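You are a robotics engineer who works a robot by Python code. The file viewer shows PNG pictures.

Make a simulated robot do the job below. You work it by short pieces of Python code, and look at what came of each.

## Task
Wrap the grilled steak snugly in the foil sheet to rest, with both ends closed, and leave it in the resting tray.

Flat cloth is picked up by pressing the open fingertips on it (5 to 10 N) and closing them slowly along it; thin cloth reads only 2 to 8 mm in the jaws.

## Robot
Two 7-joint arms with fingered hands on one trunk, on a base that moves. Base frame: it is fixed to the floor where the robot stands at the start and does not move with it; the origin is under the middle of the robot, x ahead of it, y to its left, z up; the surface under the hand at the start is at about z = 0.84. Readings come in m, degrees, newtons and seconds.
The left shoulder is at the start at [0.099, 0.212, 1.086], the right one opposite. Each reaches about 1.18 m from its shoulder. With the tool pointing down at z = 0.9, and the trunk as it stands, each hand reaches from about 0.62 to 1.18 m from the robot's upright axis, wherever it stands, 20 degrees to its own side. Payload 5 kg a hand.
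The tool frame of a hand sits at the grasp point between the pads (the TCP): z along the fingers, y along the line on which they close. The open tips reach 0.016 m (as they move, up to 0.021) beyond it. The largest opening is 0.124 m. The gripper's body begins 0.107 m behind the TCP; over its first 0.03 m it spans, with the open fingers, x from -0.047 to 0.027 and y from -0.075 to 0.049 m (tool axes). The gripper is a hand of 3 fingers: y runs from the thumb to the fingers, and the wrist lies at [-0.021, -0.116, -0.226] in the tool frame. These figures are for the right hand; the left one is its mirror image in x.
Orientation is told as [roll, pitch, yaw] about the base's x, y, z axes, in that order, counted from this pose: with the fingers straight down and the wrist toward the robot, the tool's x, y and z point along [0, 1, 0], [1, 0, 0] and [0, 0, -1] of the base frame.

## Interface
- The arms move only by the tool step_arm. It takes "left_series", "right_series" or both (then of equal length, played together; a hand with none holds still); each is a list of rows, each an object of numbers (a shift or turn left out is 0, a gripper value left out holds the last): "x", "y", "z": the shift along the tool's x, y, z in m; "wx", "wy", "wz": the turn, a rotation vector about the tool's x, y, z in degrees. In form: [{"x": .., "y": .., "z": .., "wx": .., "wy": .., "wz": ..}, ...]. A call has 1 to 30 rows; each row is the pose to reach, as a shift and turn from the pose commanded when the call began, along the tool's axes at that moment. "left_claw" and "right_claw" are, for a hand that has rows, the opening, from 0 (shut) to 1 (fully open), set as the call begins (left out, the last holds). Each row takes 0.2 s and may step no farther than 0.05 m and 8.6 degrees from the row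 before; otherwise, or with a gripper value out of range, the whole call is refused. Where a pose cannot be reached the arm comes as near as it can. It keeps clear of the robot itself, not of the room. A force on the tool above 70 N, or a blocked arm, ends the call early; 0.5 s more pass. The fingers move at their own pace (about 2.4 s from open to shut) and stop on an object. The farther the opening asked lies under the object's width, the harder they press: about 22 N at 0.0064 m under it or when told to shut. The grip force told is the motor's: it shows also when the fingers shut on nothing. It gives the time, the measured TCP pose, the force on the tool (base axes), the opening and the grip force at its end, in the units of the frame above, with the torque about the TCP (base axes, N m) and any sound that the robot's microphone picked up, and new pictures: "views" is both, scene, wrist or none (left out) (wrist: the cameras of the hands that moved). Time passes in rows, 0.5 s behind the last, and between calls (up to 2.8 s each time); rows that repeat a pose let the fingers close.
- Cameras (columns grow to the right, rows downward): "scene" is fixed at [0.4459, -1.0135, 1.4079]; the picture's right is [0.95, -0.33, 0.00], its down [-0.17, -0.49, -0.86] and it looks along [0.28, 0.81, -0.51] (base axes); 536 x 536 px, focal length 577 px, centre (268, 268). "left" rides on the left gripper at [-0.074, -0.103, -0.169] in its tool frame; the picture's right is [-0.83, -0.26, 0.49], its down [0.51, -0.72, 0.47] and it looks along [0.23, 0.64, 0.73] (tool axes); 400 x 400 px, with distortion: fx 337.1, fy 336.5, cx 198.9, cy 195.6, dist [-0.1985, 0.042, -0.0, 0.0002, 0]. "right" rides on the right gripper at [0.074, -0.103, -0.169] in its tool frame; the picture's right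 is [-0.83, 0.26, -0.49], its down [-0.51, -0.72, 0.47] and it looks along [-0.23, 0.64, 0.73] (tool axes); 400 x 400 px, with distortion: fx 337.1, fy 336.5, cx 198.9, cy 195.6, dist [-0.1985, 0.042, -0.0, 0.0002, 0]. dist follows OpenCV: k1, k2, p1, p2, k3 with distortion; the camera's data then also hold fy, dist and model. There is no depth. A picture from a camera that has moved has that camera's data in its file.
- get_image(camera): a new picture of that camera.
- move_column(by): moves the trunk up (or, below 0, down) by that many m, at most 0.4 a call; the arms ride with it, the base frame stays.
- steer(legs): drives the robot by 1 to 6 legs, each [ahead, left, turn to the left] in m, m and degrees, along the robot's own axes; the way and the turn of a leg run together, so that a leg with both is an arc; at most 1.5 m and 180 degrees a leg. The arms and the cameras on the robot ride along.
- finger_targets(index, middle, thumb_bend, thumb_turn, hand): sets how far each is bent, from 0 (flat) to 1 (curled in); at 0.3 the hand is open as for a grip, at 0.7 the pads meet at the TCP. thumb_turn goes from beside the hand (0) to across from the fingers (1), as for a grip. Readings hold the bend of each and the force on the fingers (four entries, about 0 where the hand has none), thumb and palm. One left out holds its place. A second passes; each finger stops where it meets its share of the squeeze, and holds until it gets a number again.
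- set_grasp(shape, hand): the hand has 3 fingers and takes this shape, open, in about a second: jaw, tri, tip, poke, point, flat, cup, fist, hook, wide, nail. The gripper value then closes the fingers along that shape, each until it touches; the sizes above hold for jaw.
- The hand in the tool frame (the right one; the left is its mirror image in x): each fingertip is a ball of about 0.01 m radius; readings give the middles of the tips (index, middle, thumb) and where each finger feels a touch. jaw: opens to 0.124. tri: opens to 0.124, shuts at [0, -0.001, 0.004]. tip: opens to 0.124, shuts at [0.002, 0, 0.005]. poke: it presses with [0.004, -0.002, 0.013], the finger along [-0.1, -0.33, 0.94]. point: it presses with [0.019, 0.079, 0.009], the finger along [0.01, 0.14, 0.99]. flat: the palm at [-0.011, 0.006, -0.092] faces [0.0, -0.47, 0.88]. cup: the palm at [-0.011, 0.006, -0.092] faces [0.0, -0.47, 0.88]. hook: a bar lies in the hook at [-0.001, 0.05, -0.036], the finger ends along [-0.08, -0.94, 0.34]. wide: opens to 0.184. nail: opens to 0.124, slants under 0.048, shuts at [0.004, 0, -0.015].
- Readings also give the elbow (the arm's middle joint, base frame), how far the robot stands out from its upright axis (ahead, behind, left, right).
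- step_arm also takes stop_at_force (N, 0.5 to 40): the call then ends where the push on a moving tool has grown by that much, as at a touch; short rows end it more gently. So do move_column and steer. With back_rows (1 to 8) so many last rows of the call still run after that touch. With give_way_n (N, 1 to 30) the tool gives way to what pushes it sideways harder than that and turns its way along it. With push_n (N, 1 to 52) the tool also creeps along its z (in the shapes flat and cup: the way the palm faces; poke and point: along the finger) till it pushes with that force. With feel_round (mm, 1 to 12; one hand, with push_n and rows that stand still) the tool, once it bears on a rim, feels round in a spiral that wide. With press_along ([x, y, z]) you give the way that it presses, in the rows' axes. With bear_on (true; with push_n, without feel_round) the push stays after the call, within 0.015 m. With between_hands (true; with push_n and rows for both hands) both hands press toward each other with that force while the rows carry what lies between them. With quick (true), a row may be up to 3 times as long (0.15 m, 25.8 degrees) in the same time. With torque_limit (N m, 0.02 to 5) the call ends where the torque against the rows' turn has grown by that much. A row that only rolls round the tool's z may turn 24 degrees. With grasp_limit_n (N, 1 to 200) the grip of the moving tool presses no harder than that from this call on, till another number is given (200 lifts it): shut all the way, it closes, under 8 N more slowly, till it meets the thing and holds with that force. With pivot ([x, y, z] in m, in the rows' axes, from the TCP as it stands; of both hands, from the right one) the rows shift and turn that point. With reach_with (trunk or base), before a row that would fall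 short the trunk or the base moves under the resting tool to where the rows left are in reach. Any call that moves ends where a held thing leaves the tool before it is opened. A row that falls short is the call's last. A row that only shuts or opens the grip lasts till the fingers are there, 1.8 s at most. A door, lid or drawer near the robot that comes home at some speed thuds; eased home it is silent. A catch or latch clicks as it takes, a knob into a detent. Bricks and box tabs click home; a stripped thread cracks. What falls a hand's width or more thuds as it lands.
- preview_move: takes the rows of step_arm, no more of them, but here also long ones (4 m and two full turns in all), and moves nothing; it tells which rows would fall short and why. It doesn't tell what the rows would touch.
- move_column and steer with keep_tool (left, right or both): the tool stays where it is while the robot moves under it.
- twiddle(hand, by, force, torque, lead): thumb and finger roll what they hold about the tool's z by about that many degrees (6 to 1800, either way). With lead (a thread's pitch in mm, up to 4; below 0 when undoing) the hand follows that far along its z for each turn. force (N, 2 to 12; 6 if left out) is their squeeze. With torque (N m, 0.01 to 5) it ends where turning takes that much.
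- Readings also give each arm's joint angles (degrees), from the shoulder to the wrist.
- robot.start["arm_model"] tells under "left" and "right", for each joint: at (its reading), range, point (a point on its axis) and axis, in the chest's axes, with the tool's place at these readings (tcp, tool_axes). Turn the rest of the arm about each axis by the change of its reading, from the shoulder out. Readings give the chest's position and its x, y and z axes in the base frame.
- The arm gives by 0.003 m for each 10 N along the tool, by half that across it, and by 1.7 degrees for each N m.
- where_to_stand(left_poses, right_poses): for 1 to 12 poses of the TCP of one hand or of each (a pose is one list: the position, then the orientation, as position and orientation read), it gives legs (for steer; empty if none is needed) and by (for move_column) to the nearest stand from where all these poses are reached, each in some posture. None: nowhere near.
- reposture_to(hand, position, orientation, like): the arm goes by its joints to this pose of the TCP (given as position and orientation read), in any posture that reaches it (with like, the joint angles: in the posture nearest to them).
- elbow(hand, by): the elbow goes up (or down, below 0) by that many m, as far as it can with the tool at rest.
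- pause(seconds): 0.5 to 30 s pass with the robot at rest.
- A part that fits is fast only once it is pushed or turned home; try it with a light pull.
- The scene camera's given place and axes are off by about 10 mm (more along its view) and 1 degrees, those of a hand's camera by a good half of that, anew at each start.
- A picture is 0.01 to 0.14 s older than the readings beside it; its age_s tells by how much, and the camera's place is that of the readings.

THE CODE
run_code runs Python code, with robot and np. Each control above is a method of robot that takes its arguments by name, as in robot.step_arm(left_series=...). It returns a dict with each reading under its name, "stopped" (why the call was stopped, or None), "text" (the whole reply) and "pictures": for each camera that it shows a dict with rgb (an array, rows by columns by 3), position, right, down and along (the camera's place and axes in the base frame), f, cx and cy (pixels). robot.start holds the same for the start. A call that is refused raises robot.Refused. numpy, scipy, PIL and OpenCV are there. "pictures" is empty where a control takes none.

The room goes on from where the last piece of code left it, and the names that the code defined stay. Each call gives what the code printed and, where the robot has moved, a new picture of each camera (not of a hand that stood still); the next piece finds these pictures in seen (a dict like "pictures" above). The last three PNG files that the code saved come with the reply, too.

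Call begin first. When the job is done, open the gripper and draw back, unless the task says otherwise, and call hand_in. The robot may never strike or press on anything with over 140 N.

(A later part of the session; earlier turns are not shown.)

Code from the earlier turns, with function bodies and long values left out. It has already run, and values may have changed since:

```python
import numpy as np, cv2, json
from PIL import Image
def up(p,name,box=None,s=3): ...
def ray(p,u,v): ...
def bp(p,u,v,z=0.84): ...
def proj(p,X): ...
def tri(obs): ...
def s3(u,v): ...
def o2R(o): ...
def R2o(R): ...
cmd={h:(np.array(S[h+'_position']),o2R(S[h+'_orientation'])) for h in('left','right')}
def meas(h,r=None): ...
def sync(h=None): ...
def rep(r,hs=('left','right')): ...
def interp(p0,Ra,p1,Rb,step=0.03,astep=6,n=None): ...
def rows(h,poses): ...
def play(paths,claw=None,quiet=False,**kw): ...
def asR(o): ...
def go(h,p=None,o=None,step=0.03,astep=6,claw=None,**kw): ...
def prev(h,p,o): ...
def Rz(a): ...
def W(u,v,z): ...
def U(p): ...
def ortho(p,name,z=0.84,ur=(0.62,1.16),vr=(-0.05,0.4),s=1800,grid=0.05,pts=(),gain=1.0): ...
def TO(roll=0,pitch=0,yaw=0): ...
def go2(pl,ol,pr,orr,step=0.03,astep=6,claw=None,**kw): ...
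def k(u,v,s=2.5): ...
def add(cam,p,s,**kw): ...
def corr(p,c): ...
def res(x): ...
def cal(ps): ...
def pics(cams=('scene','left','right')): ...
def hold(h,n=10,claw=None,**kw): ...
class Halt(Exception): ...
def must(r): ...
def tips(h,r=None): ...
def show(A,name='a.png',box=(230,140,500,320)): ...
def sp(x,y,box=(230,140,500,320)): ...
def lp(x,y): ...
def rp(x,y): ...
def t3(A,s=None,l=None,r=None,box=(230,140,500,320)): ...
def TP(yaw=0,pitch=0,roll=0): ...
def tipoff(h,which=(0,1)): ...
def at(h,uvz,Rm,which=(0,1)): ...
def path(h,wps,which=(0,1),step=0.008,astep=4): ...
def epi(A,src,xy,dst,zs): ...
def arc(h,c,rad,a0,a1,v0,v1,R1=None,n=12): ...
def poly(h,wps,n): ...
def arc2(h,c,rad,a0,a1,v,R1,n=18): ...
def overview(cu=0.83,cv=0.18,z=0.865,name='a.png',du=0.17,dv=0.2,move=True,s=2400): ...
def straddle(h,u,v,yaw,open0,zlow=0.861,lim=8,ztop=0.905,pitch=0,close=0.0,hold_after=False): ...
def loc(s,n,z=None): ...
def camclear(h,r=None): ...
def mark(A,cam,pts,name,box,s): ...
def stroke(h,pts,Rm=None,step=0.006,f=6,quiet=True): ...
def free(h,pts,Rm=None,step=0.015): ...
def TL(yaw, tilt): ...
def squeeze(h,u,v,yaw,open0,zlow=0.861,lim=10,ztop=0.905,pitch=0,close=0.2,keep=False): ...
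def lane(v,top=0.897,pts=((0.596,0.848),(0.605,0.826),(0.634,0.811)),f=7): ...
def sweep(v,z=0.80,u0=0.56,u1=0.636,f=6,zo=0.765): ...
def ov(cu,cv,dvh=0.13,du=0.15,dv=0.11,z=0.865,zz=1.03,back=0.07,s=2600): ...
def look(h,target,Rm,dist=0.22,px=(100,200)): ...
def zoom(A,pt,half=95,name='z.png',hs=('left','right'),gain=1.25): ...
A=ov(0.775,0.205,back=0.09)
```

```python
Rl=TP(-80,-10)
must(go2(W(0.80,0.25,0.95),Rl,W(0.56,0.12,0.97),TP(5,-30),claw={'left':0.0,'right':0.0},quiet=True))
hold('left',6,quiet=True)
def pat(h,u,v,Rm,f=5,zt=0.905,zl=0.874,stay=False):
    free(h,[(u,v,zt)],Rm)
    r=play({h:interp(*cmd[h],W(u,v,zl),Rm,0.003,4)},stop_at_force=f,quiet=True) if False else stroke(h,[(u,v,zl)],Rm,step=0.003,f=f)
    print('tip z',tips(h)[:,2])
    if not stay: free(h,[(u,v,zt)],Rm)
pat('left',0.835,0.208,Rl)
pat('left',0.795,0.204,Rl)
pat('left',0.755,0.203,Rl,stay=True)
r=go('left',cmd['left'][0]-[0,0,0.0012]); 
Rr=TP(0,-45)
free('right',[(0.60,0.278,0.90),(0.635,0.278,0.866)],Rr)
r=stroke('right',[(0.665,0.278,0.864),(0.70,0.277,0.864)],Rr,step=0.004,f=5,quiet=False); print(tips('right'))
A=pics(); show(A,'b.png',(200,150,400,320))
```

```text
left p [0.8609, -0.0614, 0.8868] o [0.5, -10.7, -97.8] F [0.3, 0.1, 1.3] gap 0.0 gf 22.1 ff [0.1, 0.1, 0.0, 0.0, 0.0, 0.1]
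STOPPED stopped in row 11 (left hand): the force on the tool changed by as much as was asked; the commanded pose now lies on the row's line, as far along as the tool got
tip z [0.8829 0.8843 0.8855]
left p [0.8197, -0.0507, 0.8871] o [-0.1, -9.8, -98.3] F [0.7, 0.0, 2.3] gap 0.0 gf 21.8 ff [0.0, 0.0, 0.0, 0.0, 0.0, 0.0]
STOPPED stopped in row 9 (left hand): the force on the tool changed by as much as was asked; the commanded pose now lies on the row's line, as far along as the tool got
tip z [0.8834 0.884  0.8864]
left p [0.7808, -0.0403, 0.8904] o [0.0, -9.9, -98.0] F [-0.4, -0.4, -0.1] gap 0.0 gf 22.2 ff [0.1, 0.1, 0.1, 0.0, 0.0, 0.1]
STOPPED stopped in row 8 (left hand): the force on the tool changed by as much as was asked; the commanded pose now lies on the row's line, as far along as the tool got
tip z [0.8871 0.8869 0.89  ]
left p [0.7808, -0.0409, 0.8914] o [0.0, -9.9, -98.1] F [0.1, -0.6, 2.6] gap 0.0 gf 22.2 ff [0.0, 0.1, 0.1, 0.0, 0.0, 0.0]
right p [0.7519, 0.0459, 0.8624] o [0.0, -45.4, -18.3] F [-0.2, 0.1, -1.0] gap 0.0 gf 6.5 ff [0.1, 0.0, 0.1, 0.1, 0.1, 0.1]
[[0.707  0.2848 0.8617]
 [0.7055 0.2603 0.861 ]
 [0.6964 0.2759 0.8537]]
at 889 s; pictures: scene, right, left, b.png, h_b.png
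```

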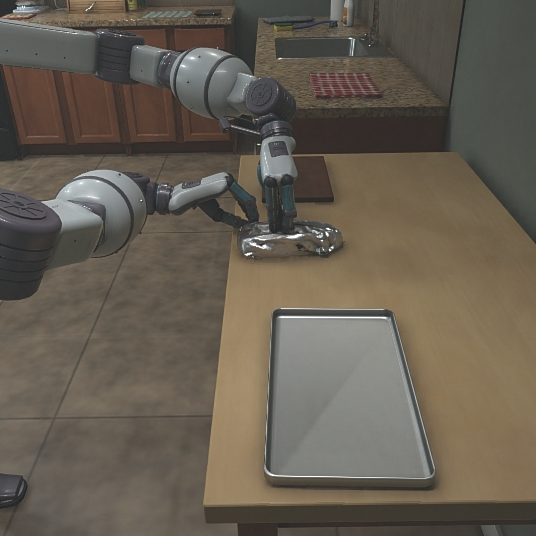

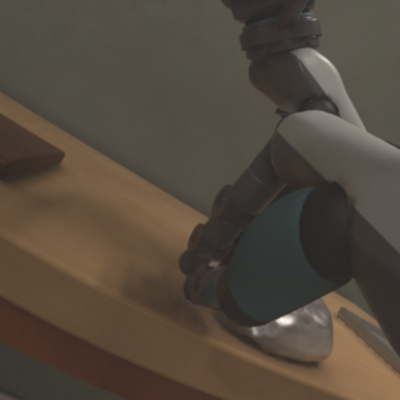

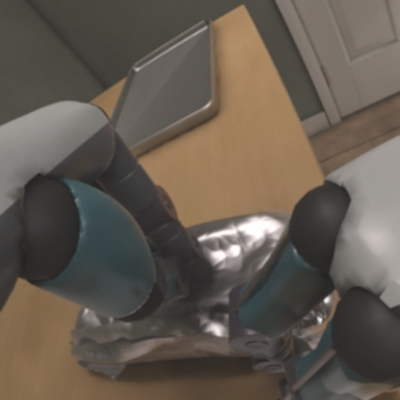

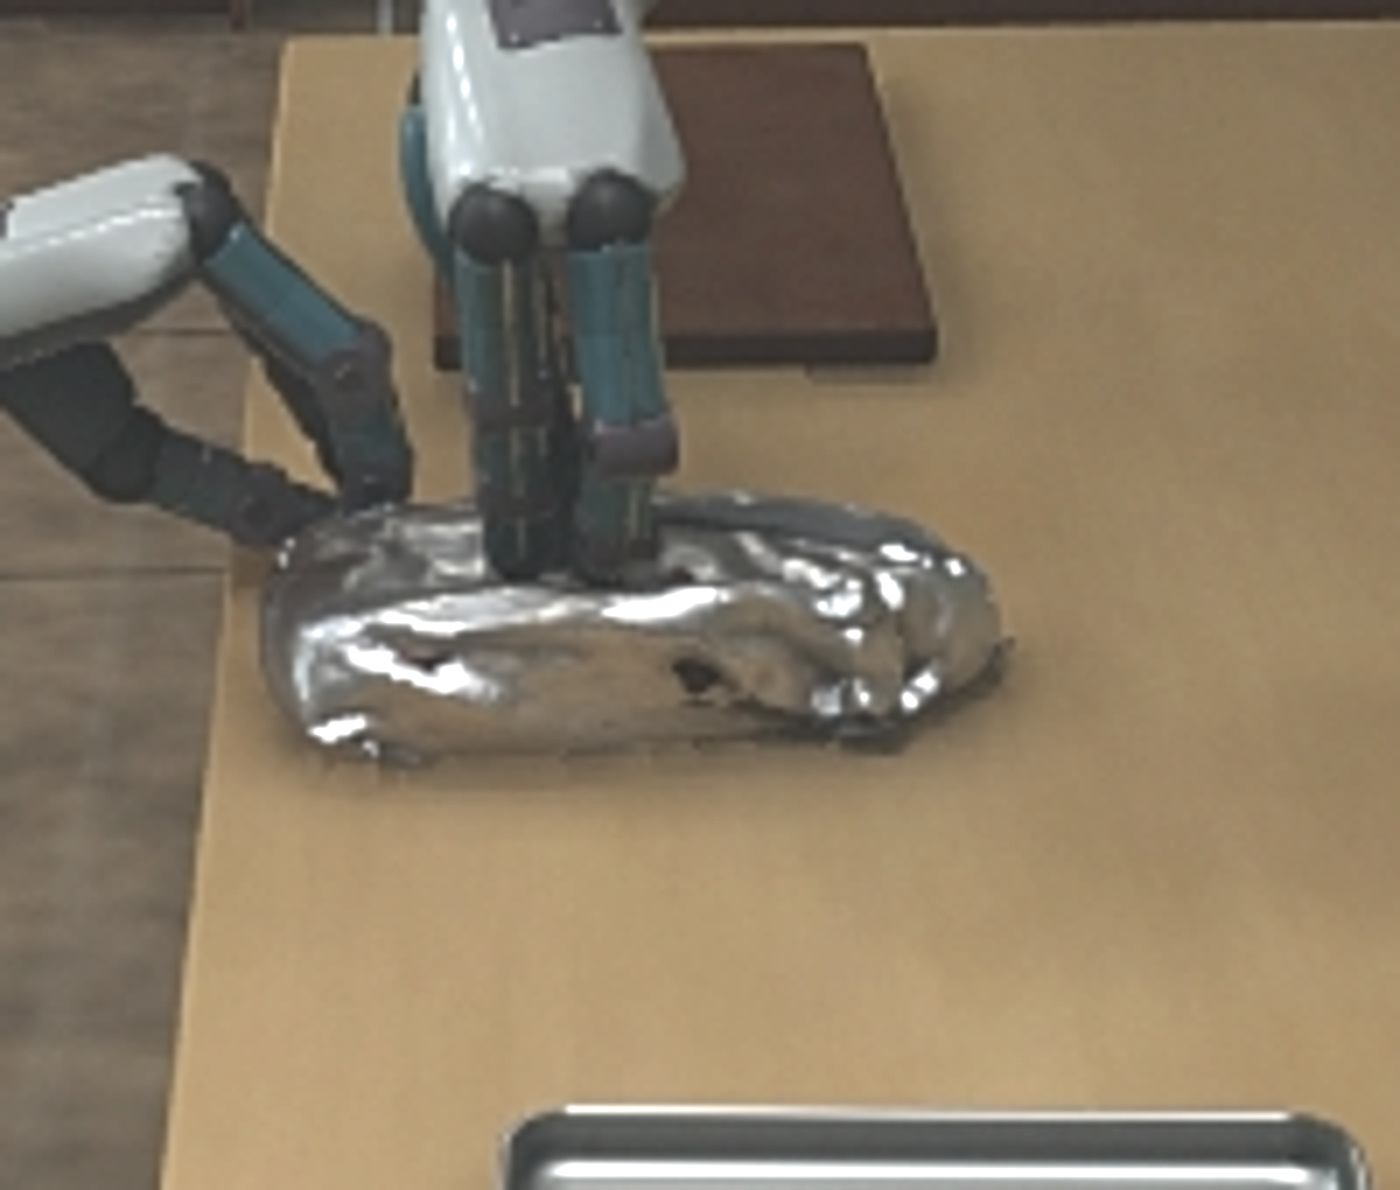

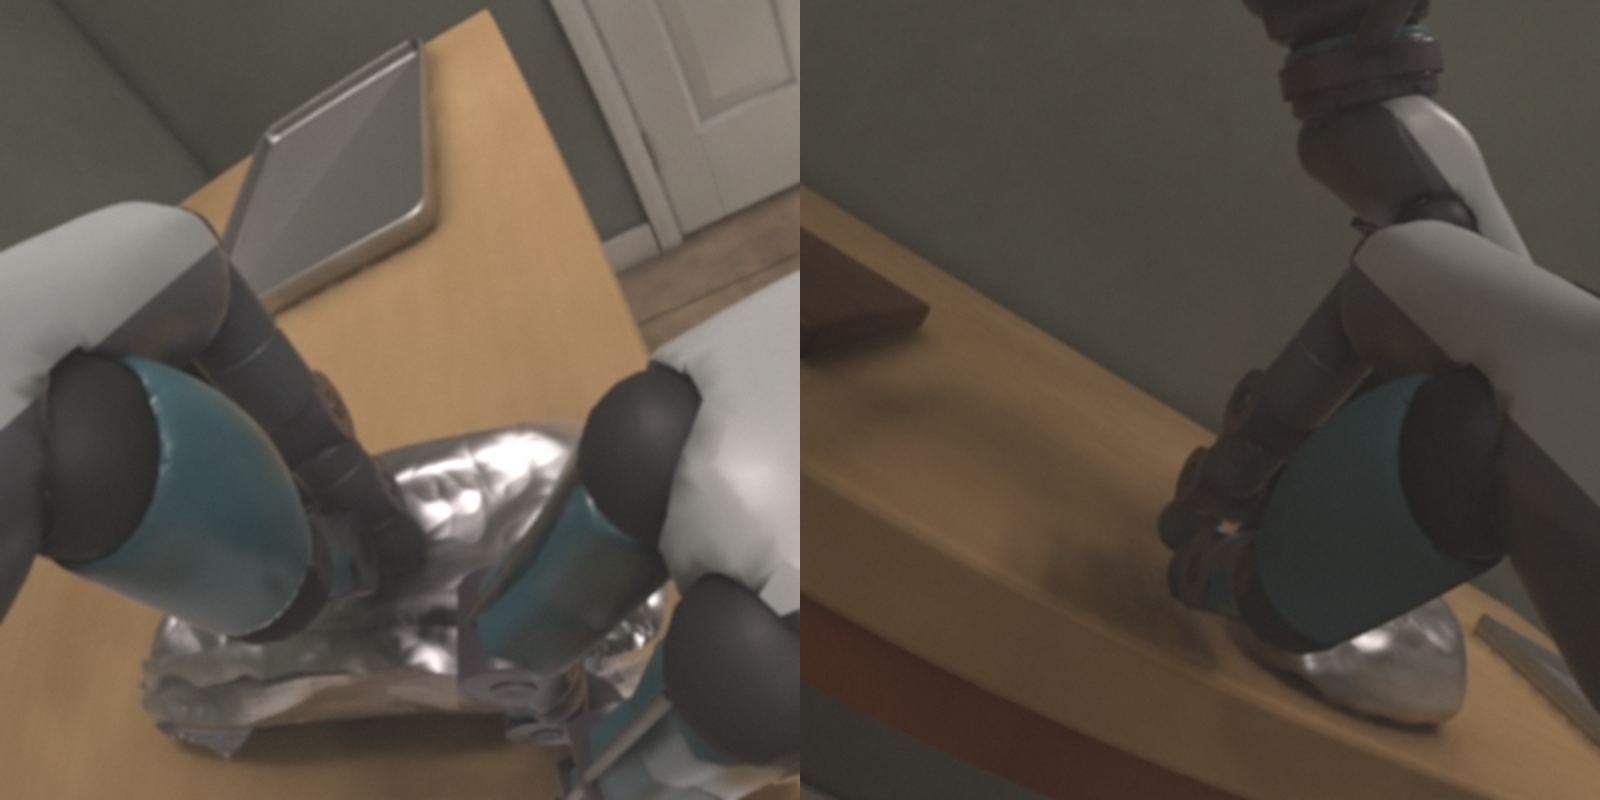

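```python
r=stroke('right',[(0.703,0.271,0.864)],Rr,step=0.002,f=3,quiet=False)
free('right',[(0.70,0.295,0.868),(0.66,0.295,0.90),(0.62,0.2,0.97)],Rr,step=0.012)
free('left',[(0.755,0.203,0.94)],Rl,step=0.01)
must(go('right',W(0.64,0.08,1.0),TP(5,0),quiet=True))
A=ov(0.775,0.205,back=0.10)
show(A,'b.png',(200,150,400,320))
```

```text
right p [0.7531, 0.0388, 0.8643] o [0.0, -45.4, -18.3] F [-1.0, -0.2, 0.4] gap 0.0 gf 6.3 ff [0.0, 0.0, 0.1, 0.1, 0.0, 0.1]
at 904 s; pictures: scene, right, left, a.png, b.png, h_b.png
```

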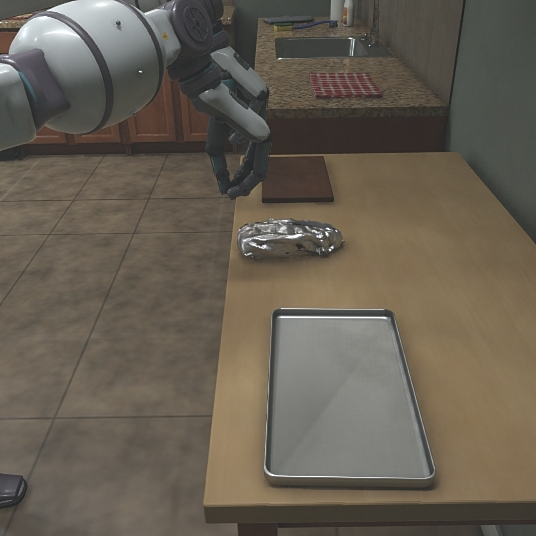

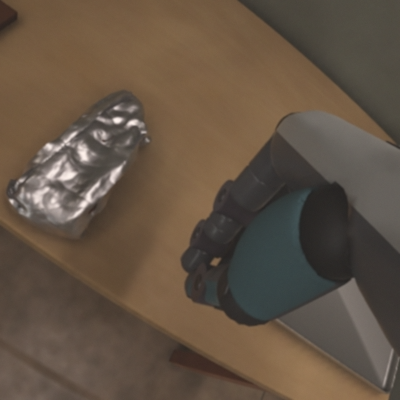

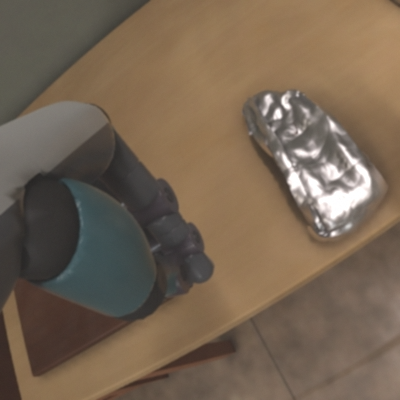

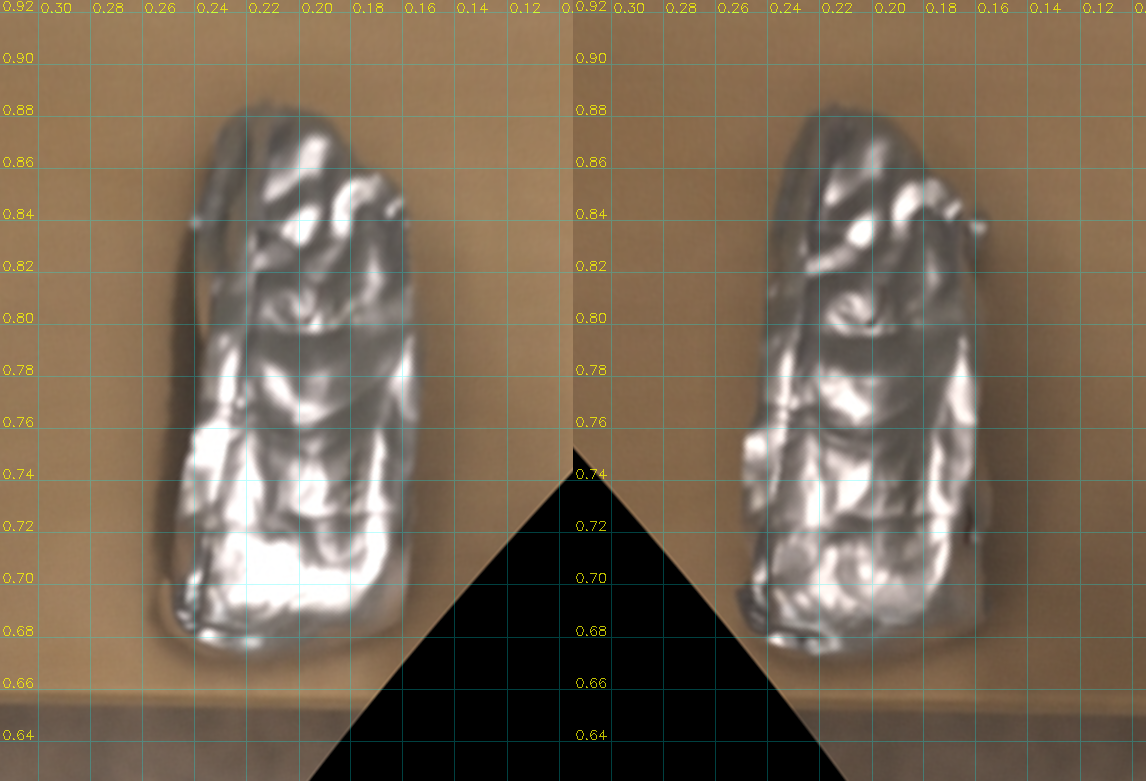

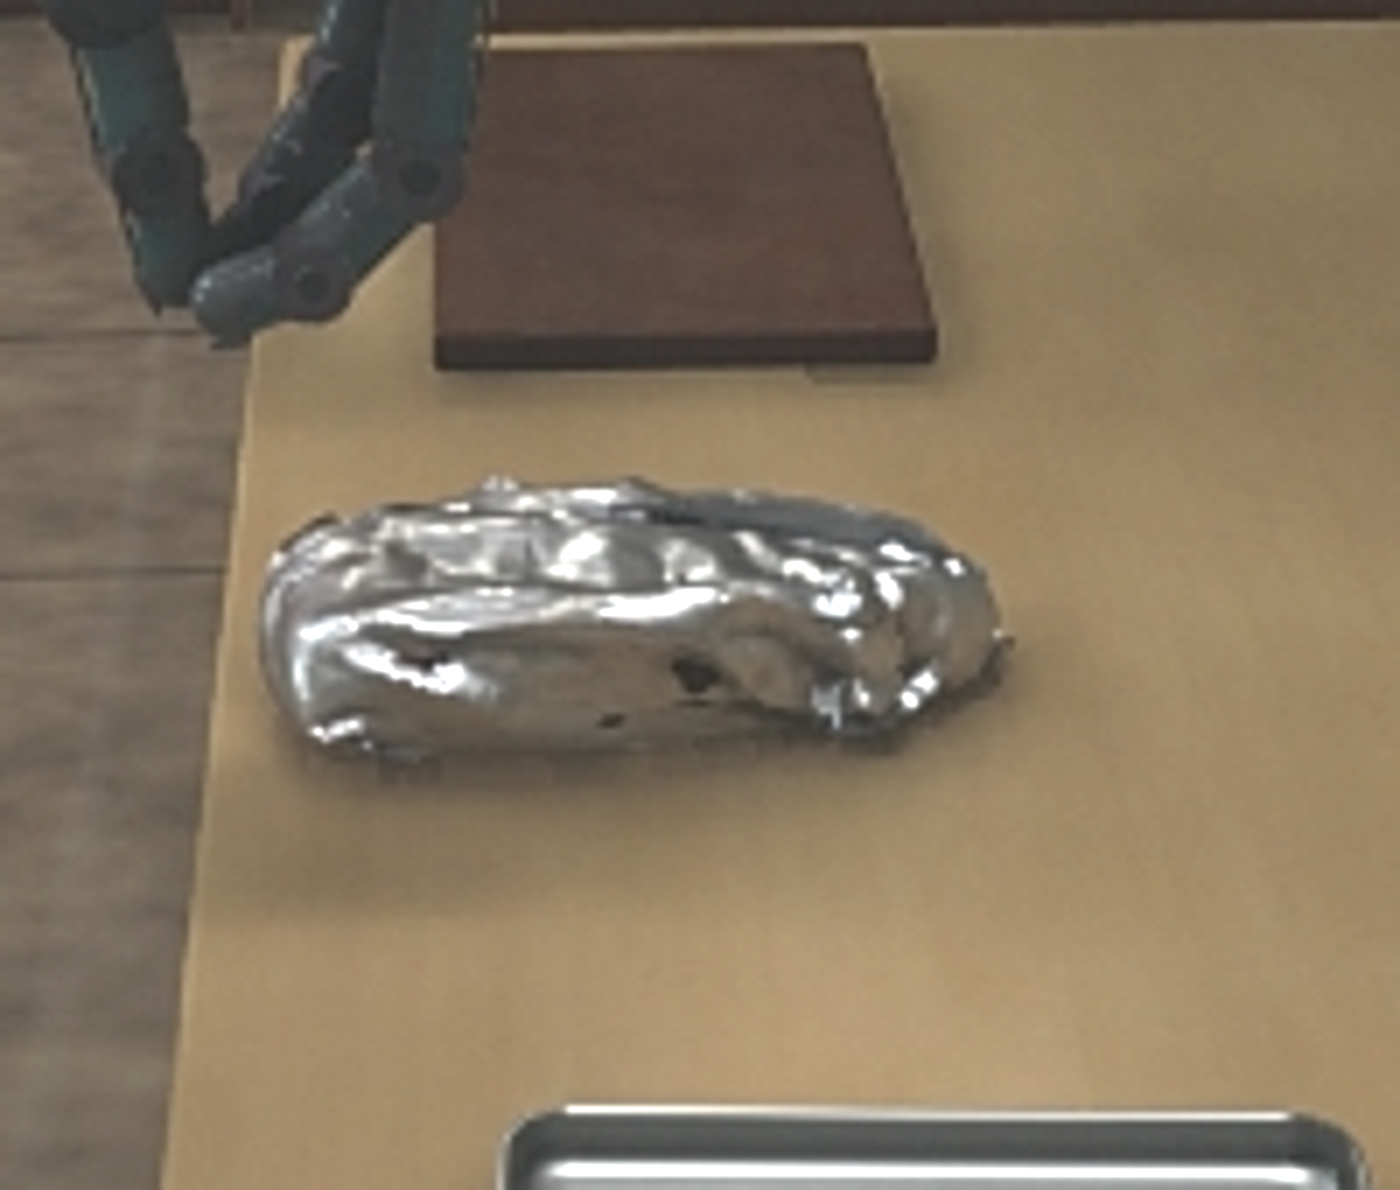

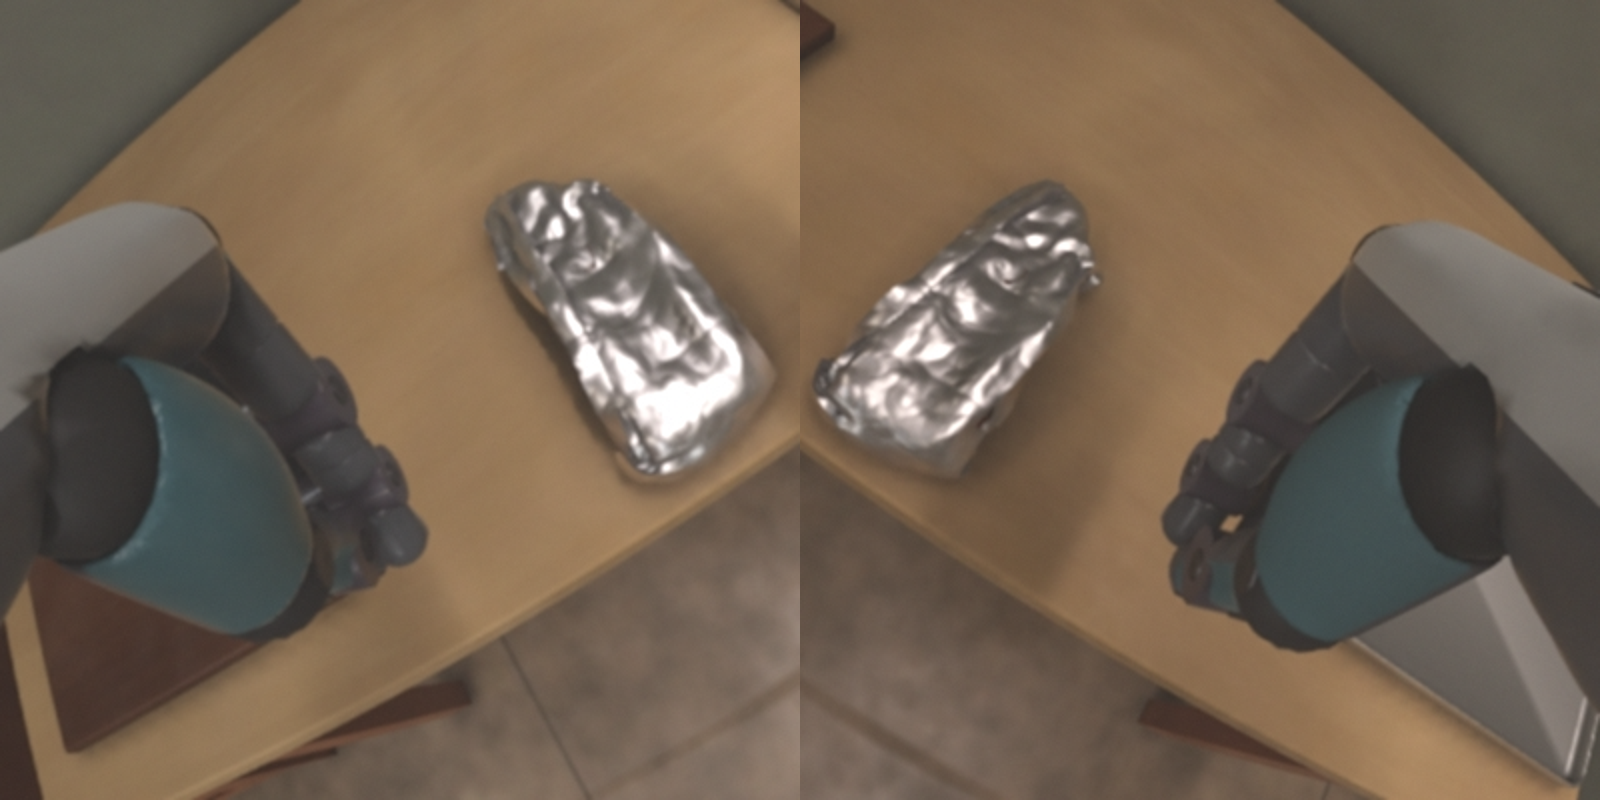

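```python
must(go('left',W(0.62,0.50,1.05),TP(0,0),quiet=True))
must(go('right',W(0.70,-0.30,1.10),TP(5,10),claw=0.85,quiet=True))
A=pics()
ims=[ortho(A[h],None,0.86,(0.68,1.02),(-0.44,0.04),s=1700,grid=0.05) for h in('scene','right')]
Image.fromarray(np.hstack(ims)).save('a.png')
print(prev('right',W(0.84,-0.19,0.865),TP(-2,0)))
print(prev('right',W(0.765,0.203,0.86),TP(90,0)))
```

```text
every row is in reach
right fingertips at the last pose, as now bent (base frame): [[0.8, -0.456, 0.861], [0.791, -0.478, 0.861], [0.679, -0.42, 0.861]]
every row is in reach
right fingertips at the last pose, as now bent (base frame): [[0.802, 0.016, 0.855], [0.825, 0.009, 0.855], [0.77, -0.106, 0.856]]
at 908 s; pictures: scene, right, left, a.png
```

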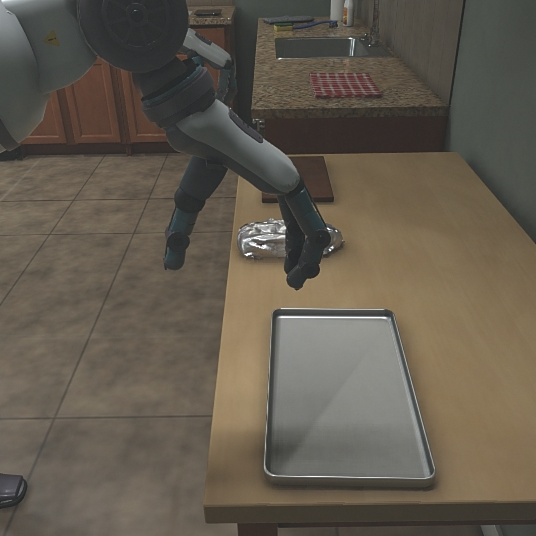

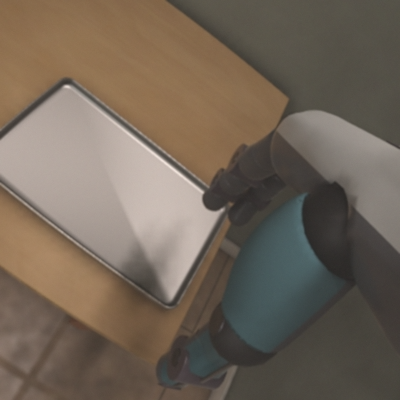

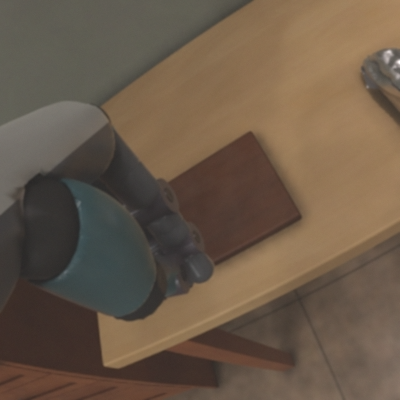

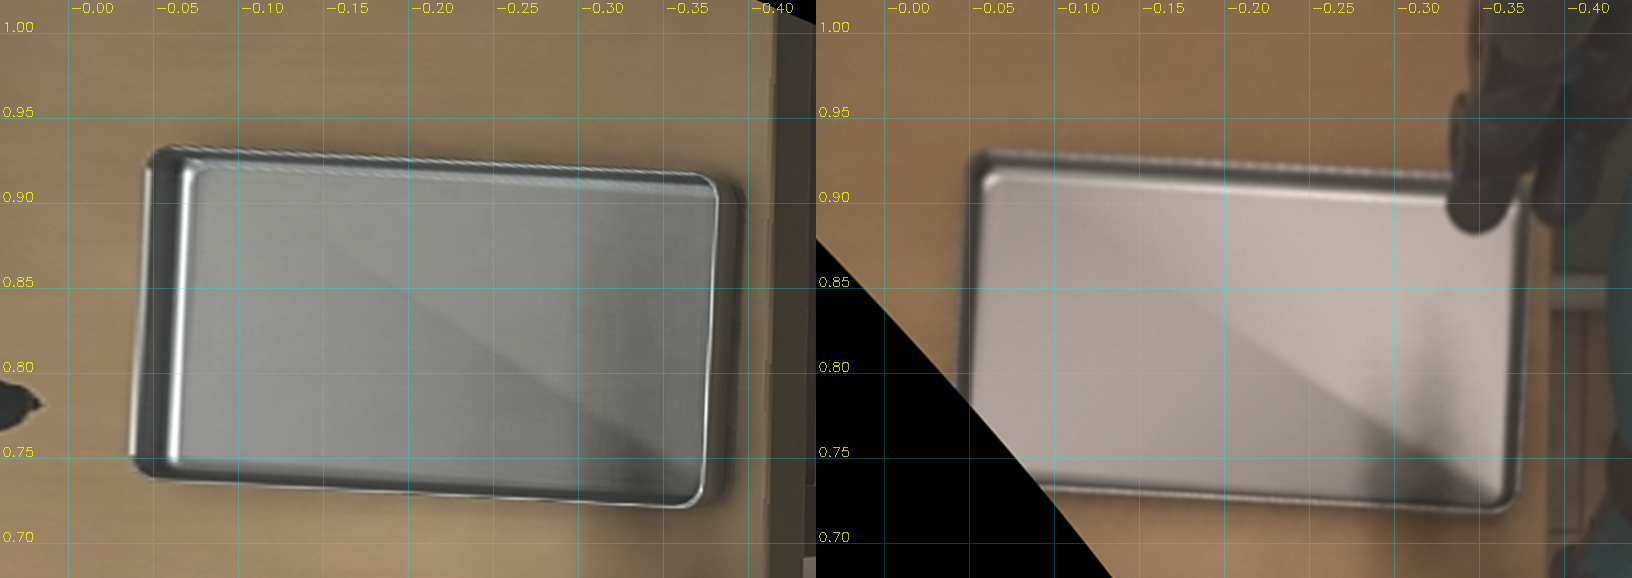

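```python
must(go('right',W(0.73,0.05,1.0),TP(50,0),quiet=True))
must(go('right',W(0.762,0.203,0.95),TP(90,0),claw=0.8,quiet=True))
r=squeeze('right',0.762,0.203,90,0.78,lim=18,ztop=0.91,close=0.35,zlow=0.863,keep=True)
r=hold('right',3); print(tips('right'))
r=go('right',W(0.762,0.203,0.875),step=0.003)
r=hold('right',6)
A=pics(); show(A,'b.png',(200,150,400,320))
```

```text
right p [0.7888, -0.044, 0.8626] o [-0.1, -0.1, 71.8] F [0.3, -0.2, 1.2] gap 0.0725 gf 17.9 ff [1.7, 0.5, 0.0, 0.1, 1.0, 0.0]
[0.7552 0.2467 0.7797 0.2451 0.7626 0.151 ]
right p [0.7888, -0.0441, 0.8626] o [-0.1, -0.1, 71.8] F [0.6, 0.3, 0.9] gap 0.0725 gf 18.2 ff [1.6, 0.6, 0.0, 0.0, 1.1, 0.0]
[[0.7552 0.2467 0.8577]
 [0.7798 0.245  0.8579]
 [0.7627 0.1509 0.8586]]
right p [0.7881, -0.0444, 0.875] o [-0.1, -0.2, 71.8] F [-0.3, 0.2, -3.6] gap 0.0726 gf 17.7 ff [0.8, 0.3, 0.0, 0.0, 1.1, 0.0]
right p [0.7881, -0.0443, 0.8745] o [-0.1, -0.2, 71.8] F [-0.3, 0.5, -2.9] gap 0.0726 gf 17.7 ff [0.8, 0.3, 0.0, 0.1, 1.1, 0.0]
at 925 s; pictures: scene, right, b.png, h_b.png
```

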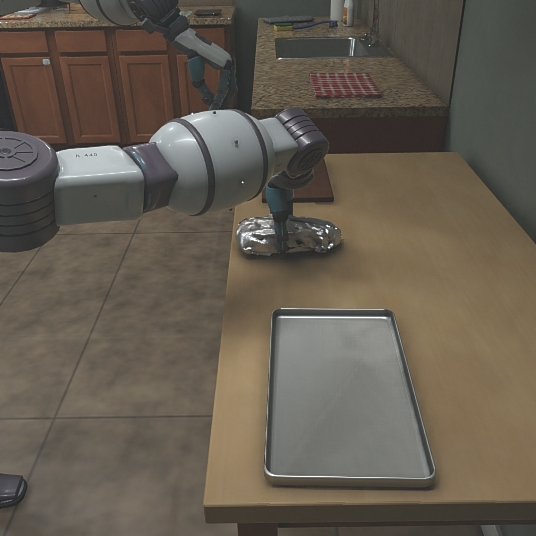

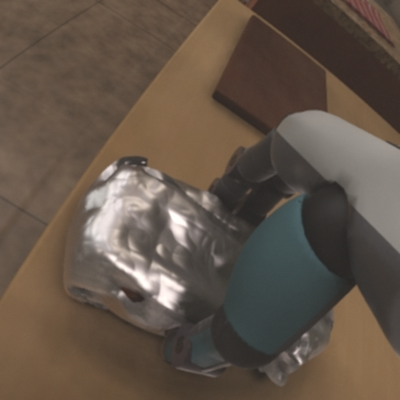

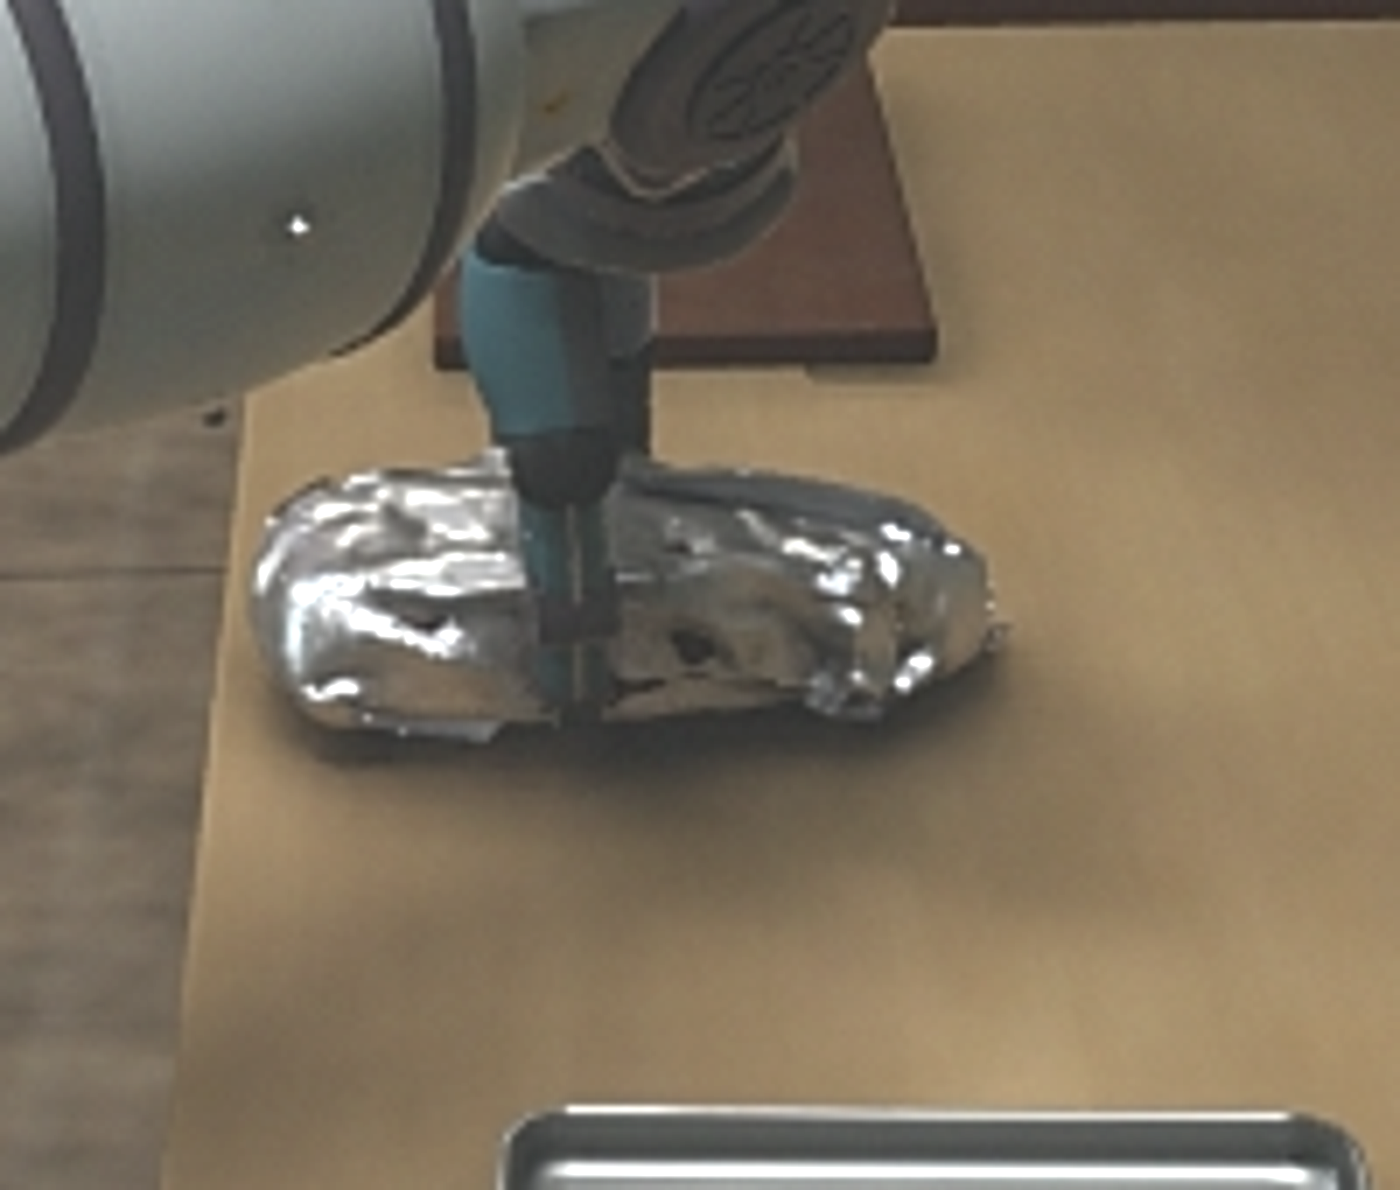

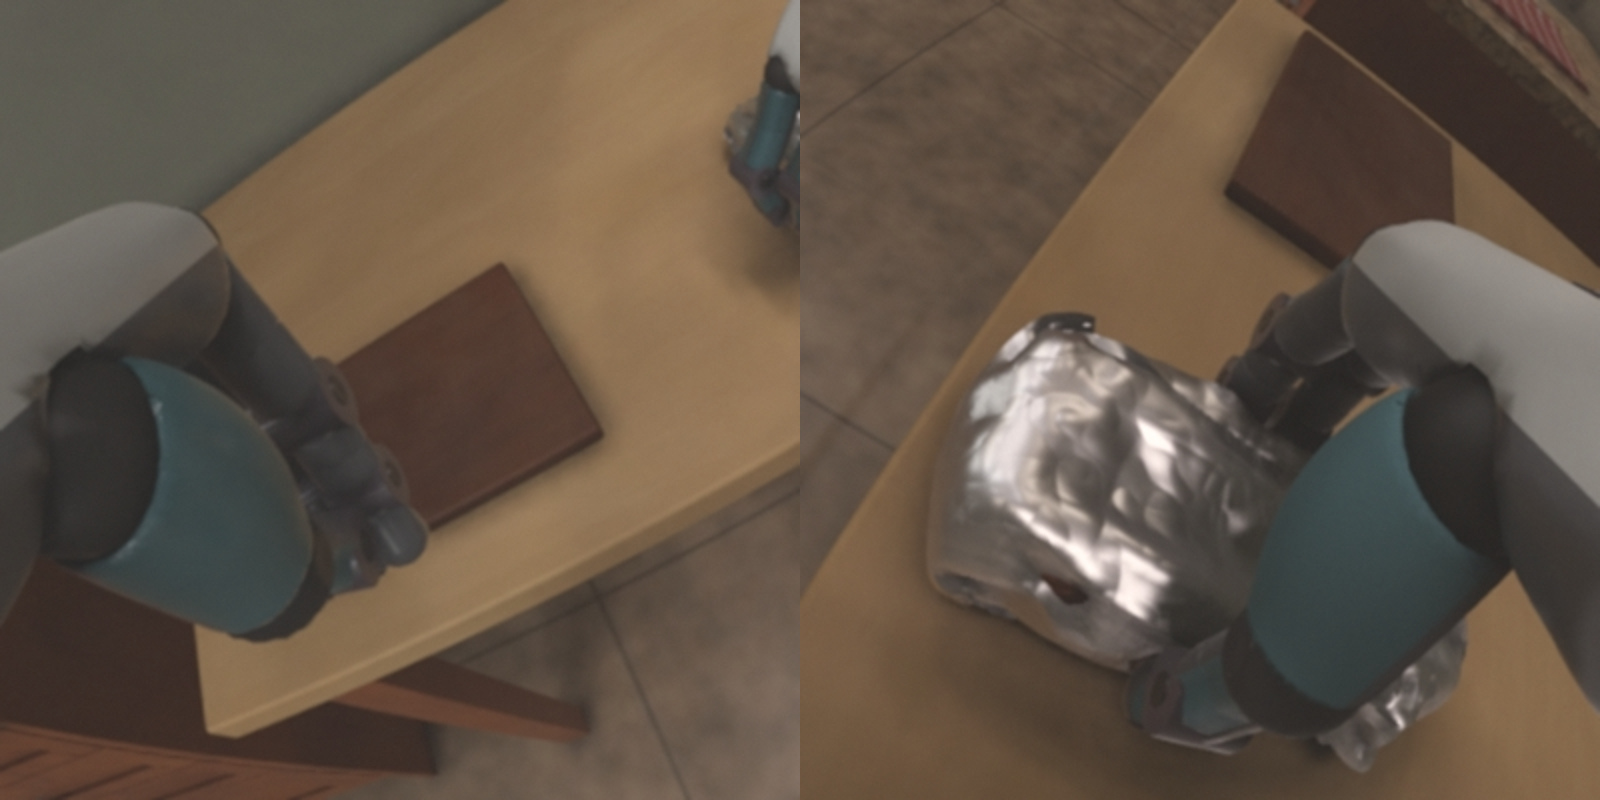

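```python
must(go('right',W(0.762,0.203,0.885),step=0.003,quiet=True))
must(go('right',W(0.815,0.17,0.885),TP(-3,0),step=0.006,astep=4,quiet=True))
r=must(go('right',W(0.825,0.13,0.908),step=0.005))
A=pics(); show(A,'b.png',(220,170,400,340))
```

```text
right p [0.8234, -0.1328, 0.9088] o [0.1, -0.5, -21.2] F [0.2, -0.6, -2.7] gap 0.0716 gf 17.5 ff [0.8, 0.3, 0.1, 0.0, 1.1, 0.1]
at 934 s; pictures: scene, right, b.png, h_b.png
```

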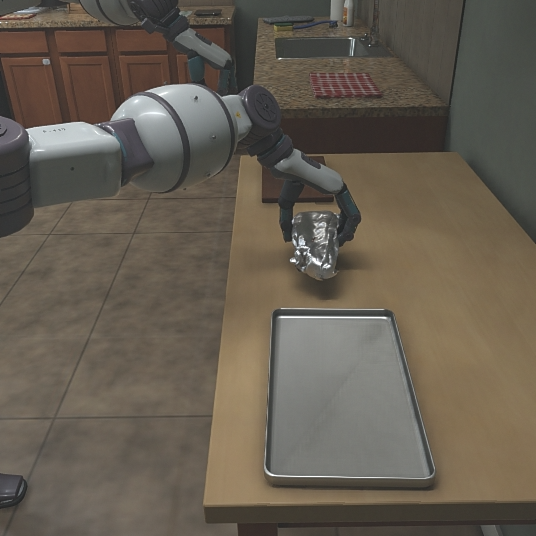

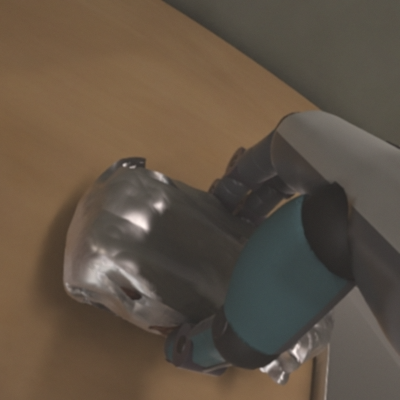

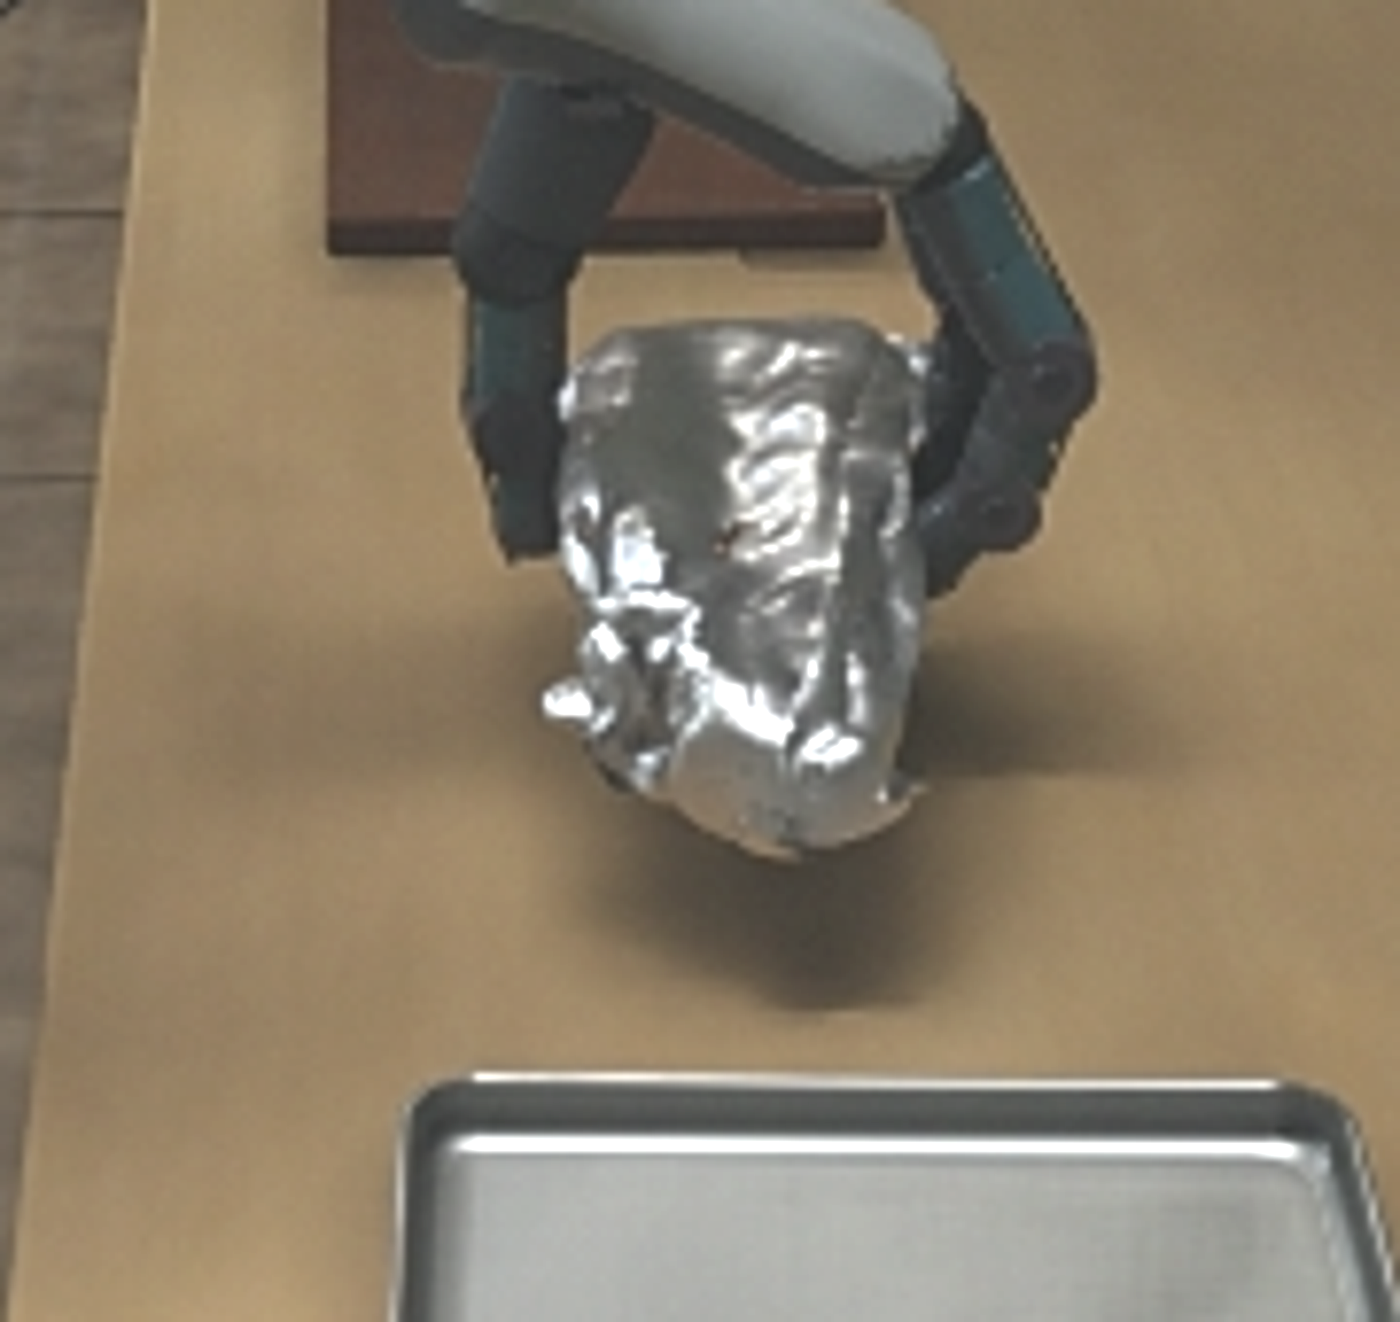

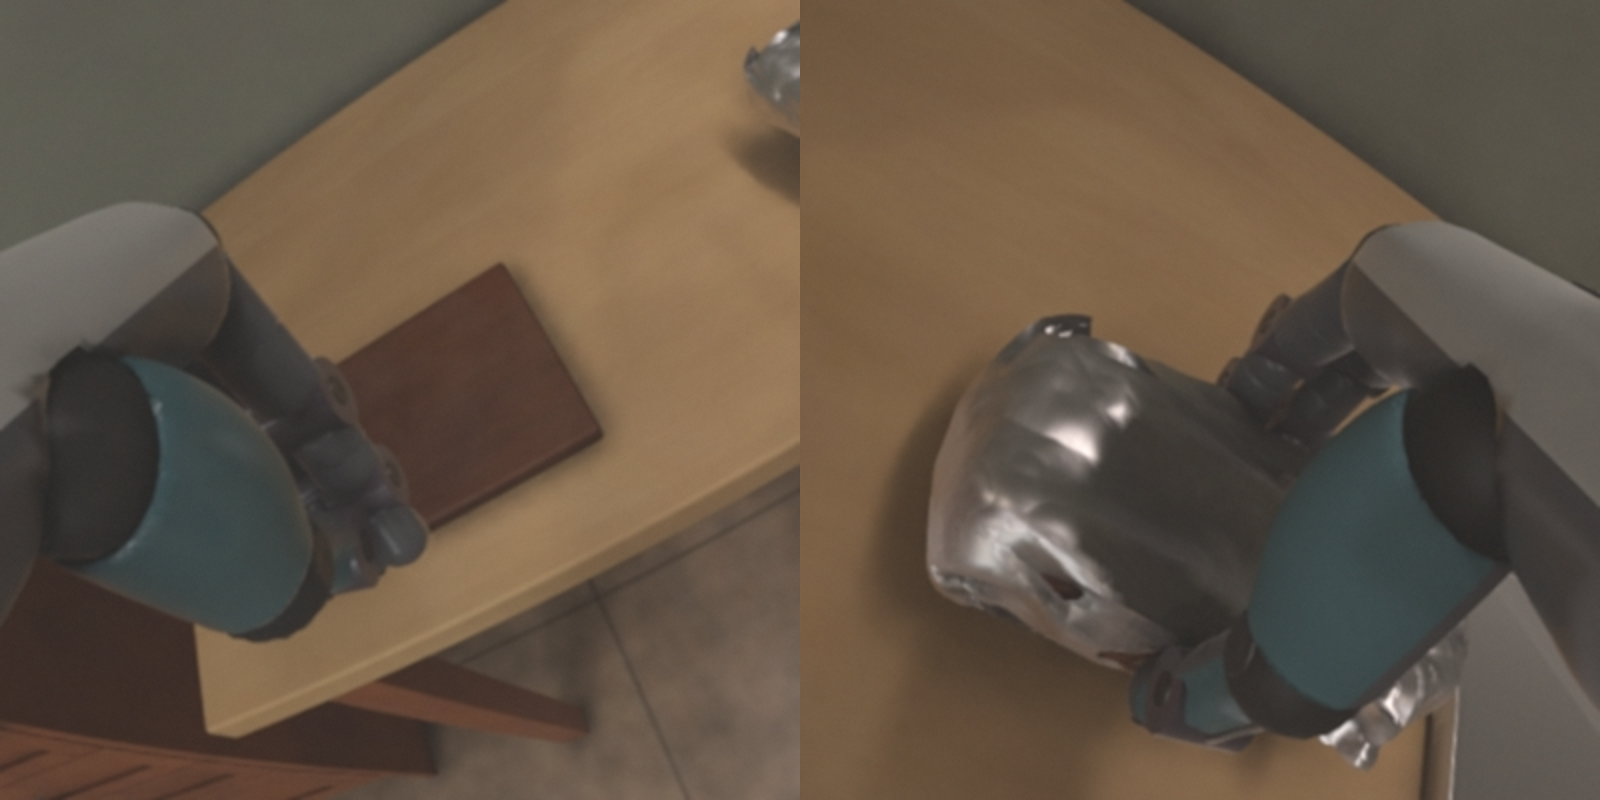

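```python
must(go('right',W(0.827,0.125,0.915),step=0.004,quiet=True))
r=must(go('right',W(0.829,-0.195,0.915),step=0.011))
r=must(go('right',W(0.829,-0.195,0.885),step=0.005,quiet=True))
r=go('right',W(0.829,-0.195,0.861),step=0.002,stop_at_force=5); print(U(cmd['right'][0]))
A=pics(); show(A,'b.png',(240,280,460,500))
```

```text
right p [0.7256, -0.4433, 0.9142] o [0.0, -0.5, -21.2] F [0.4, -0.5, -3.4] gap 0.0716 gf 18.5 ff [1.0, 0.3, 0.0, 0.1, 1.1, 0.1]
right p [0.7275, -0.444, 0.8697] o [0.1, -0.6, -21.3] F [0.1, 1.0, -1.1] gap 0.0715 gf 18.3 ff [0.8, 0.2, 0.0, 0.0, 1.0, 0.0]
STOPPED stopped in row 11 (right hand): the force on the tool changed by as much as was asked; the commanded pose now lies on the row's line, as far along as the tool got
[ 0.8291 -0.1975  0.8697]
at 946 s; pictures: scene, right, b.png, h_b.png
```

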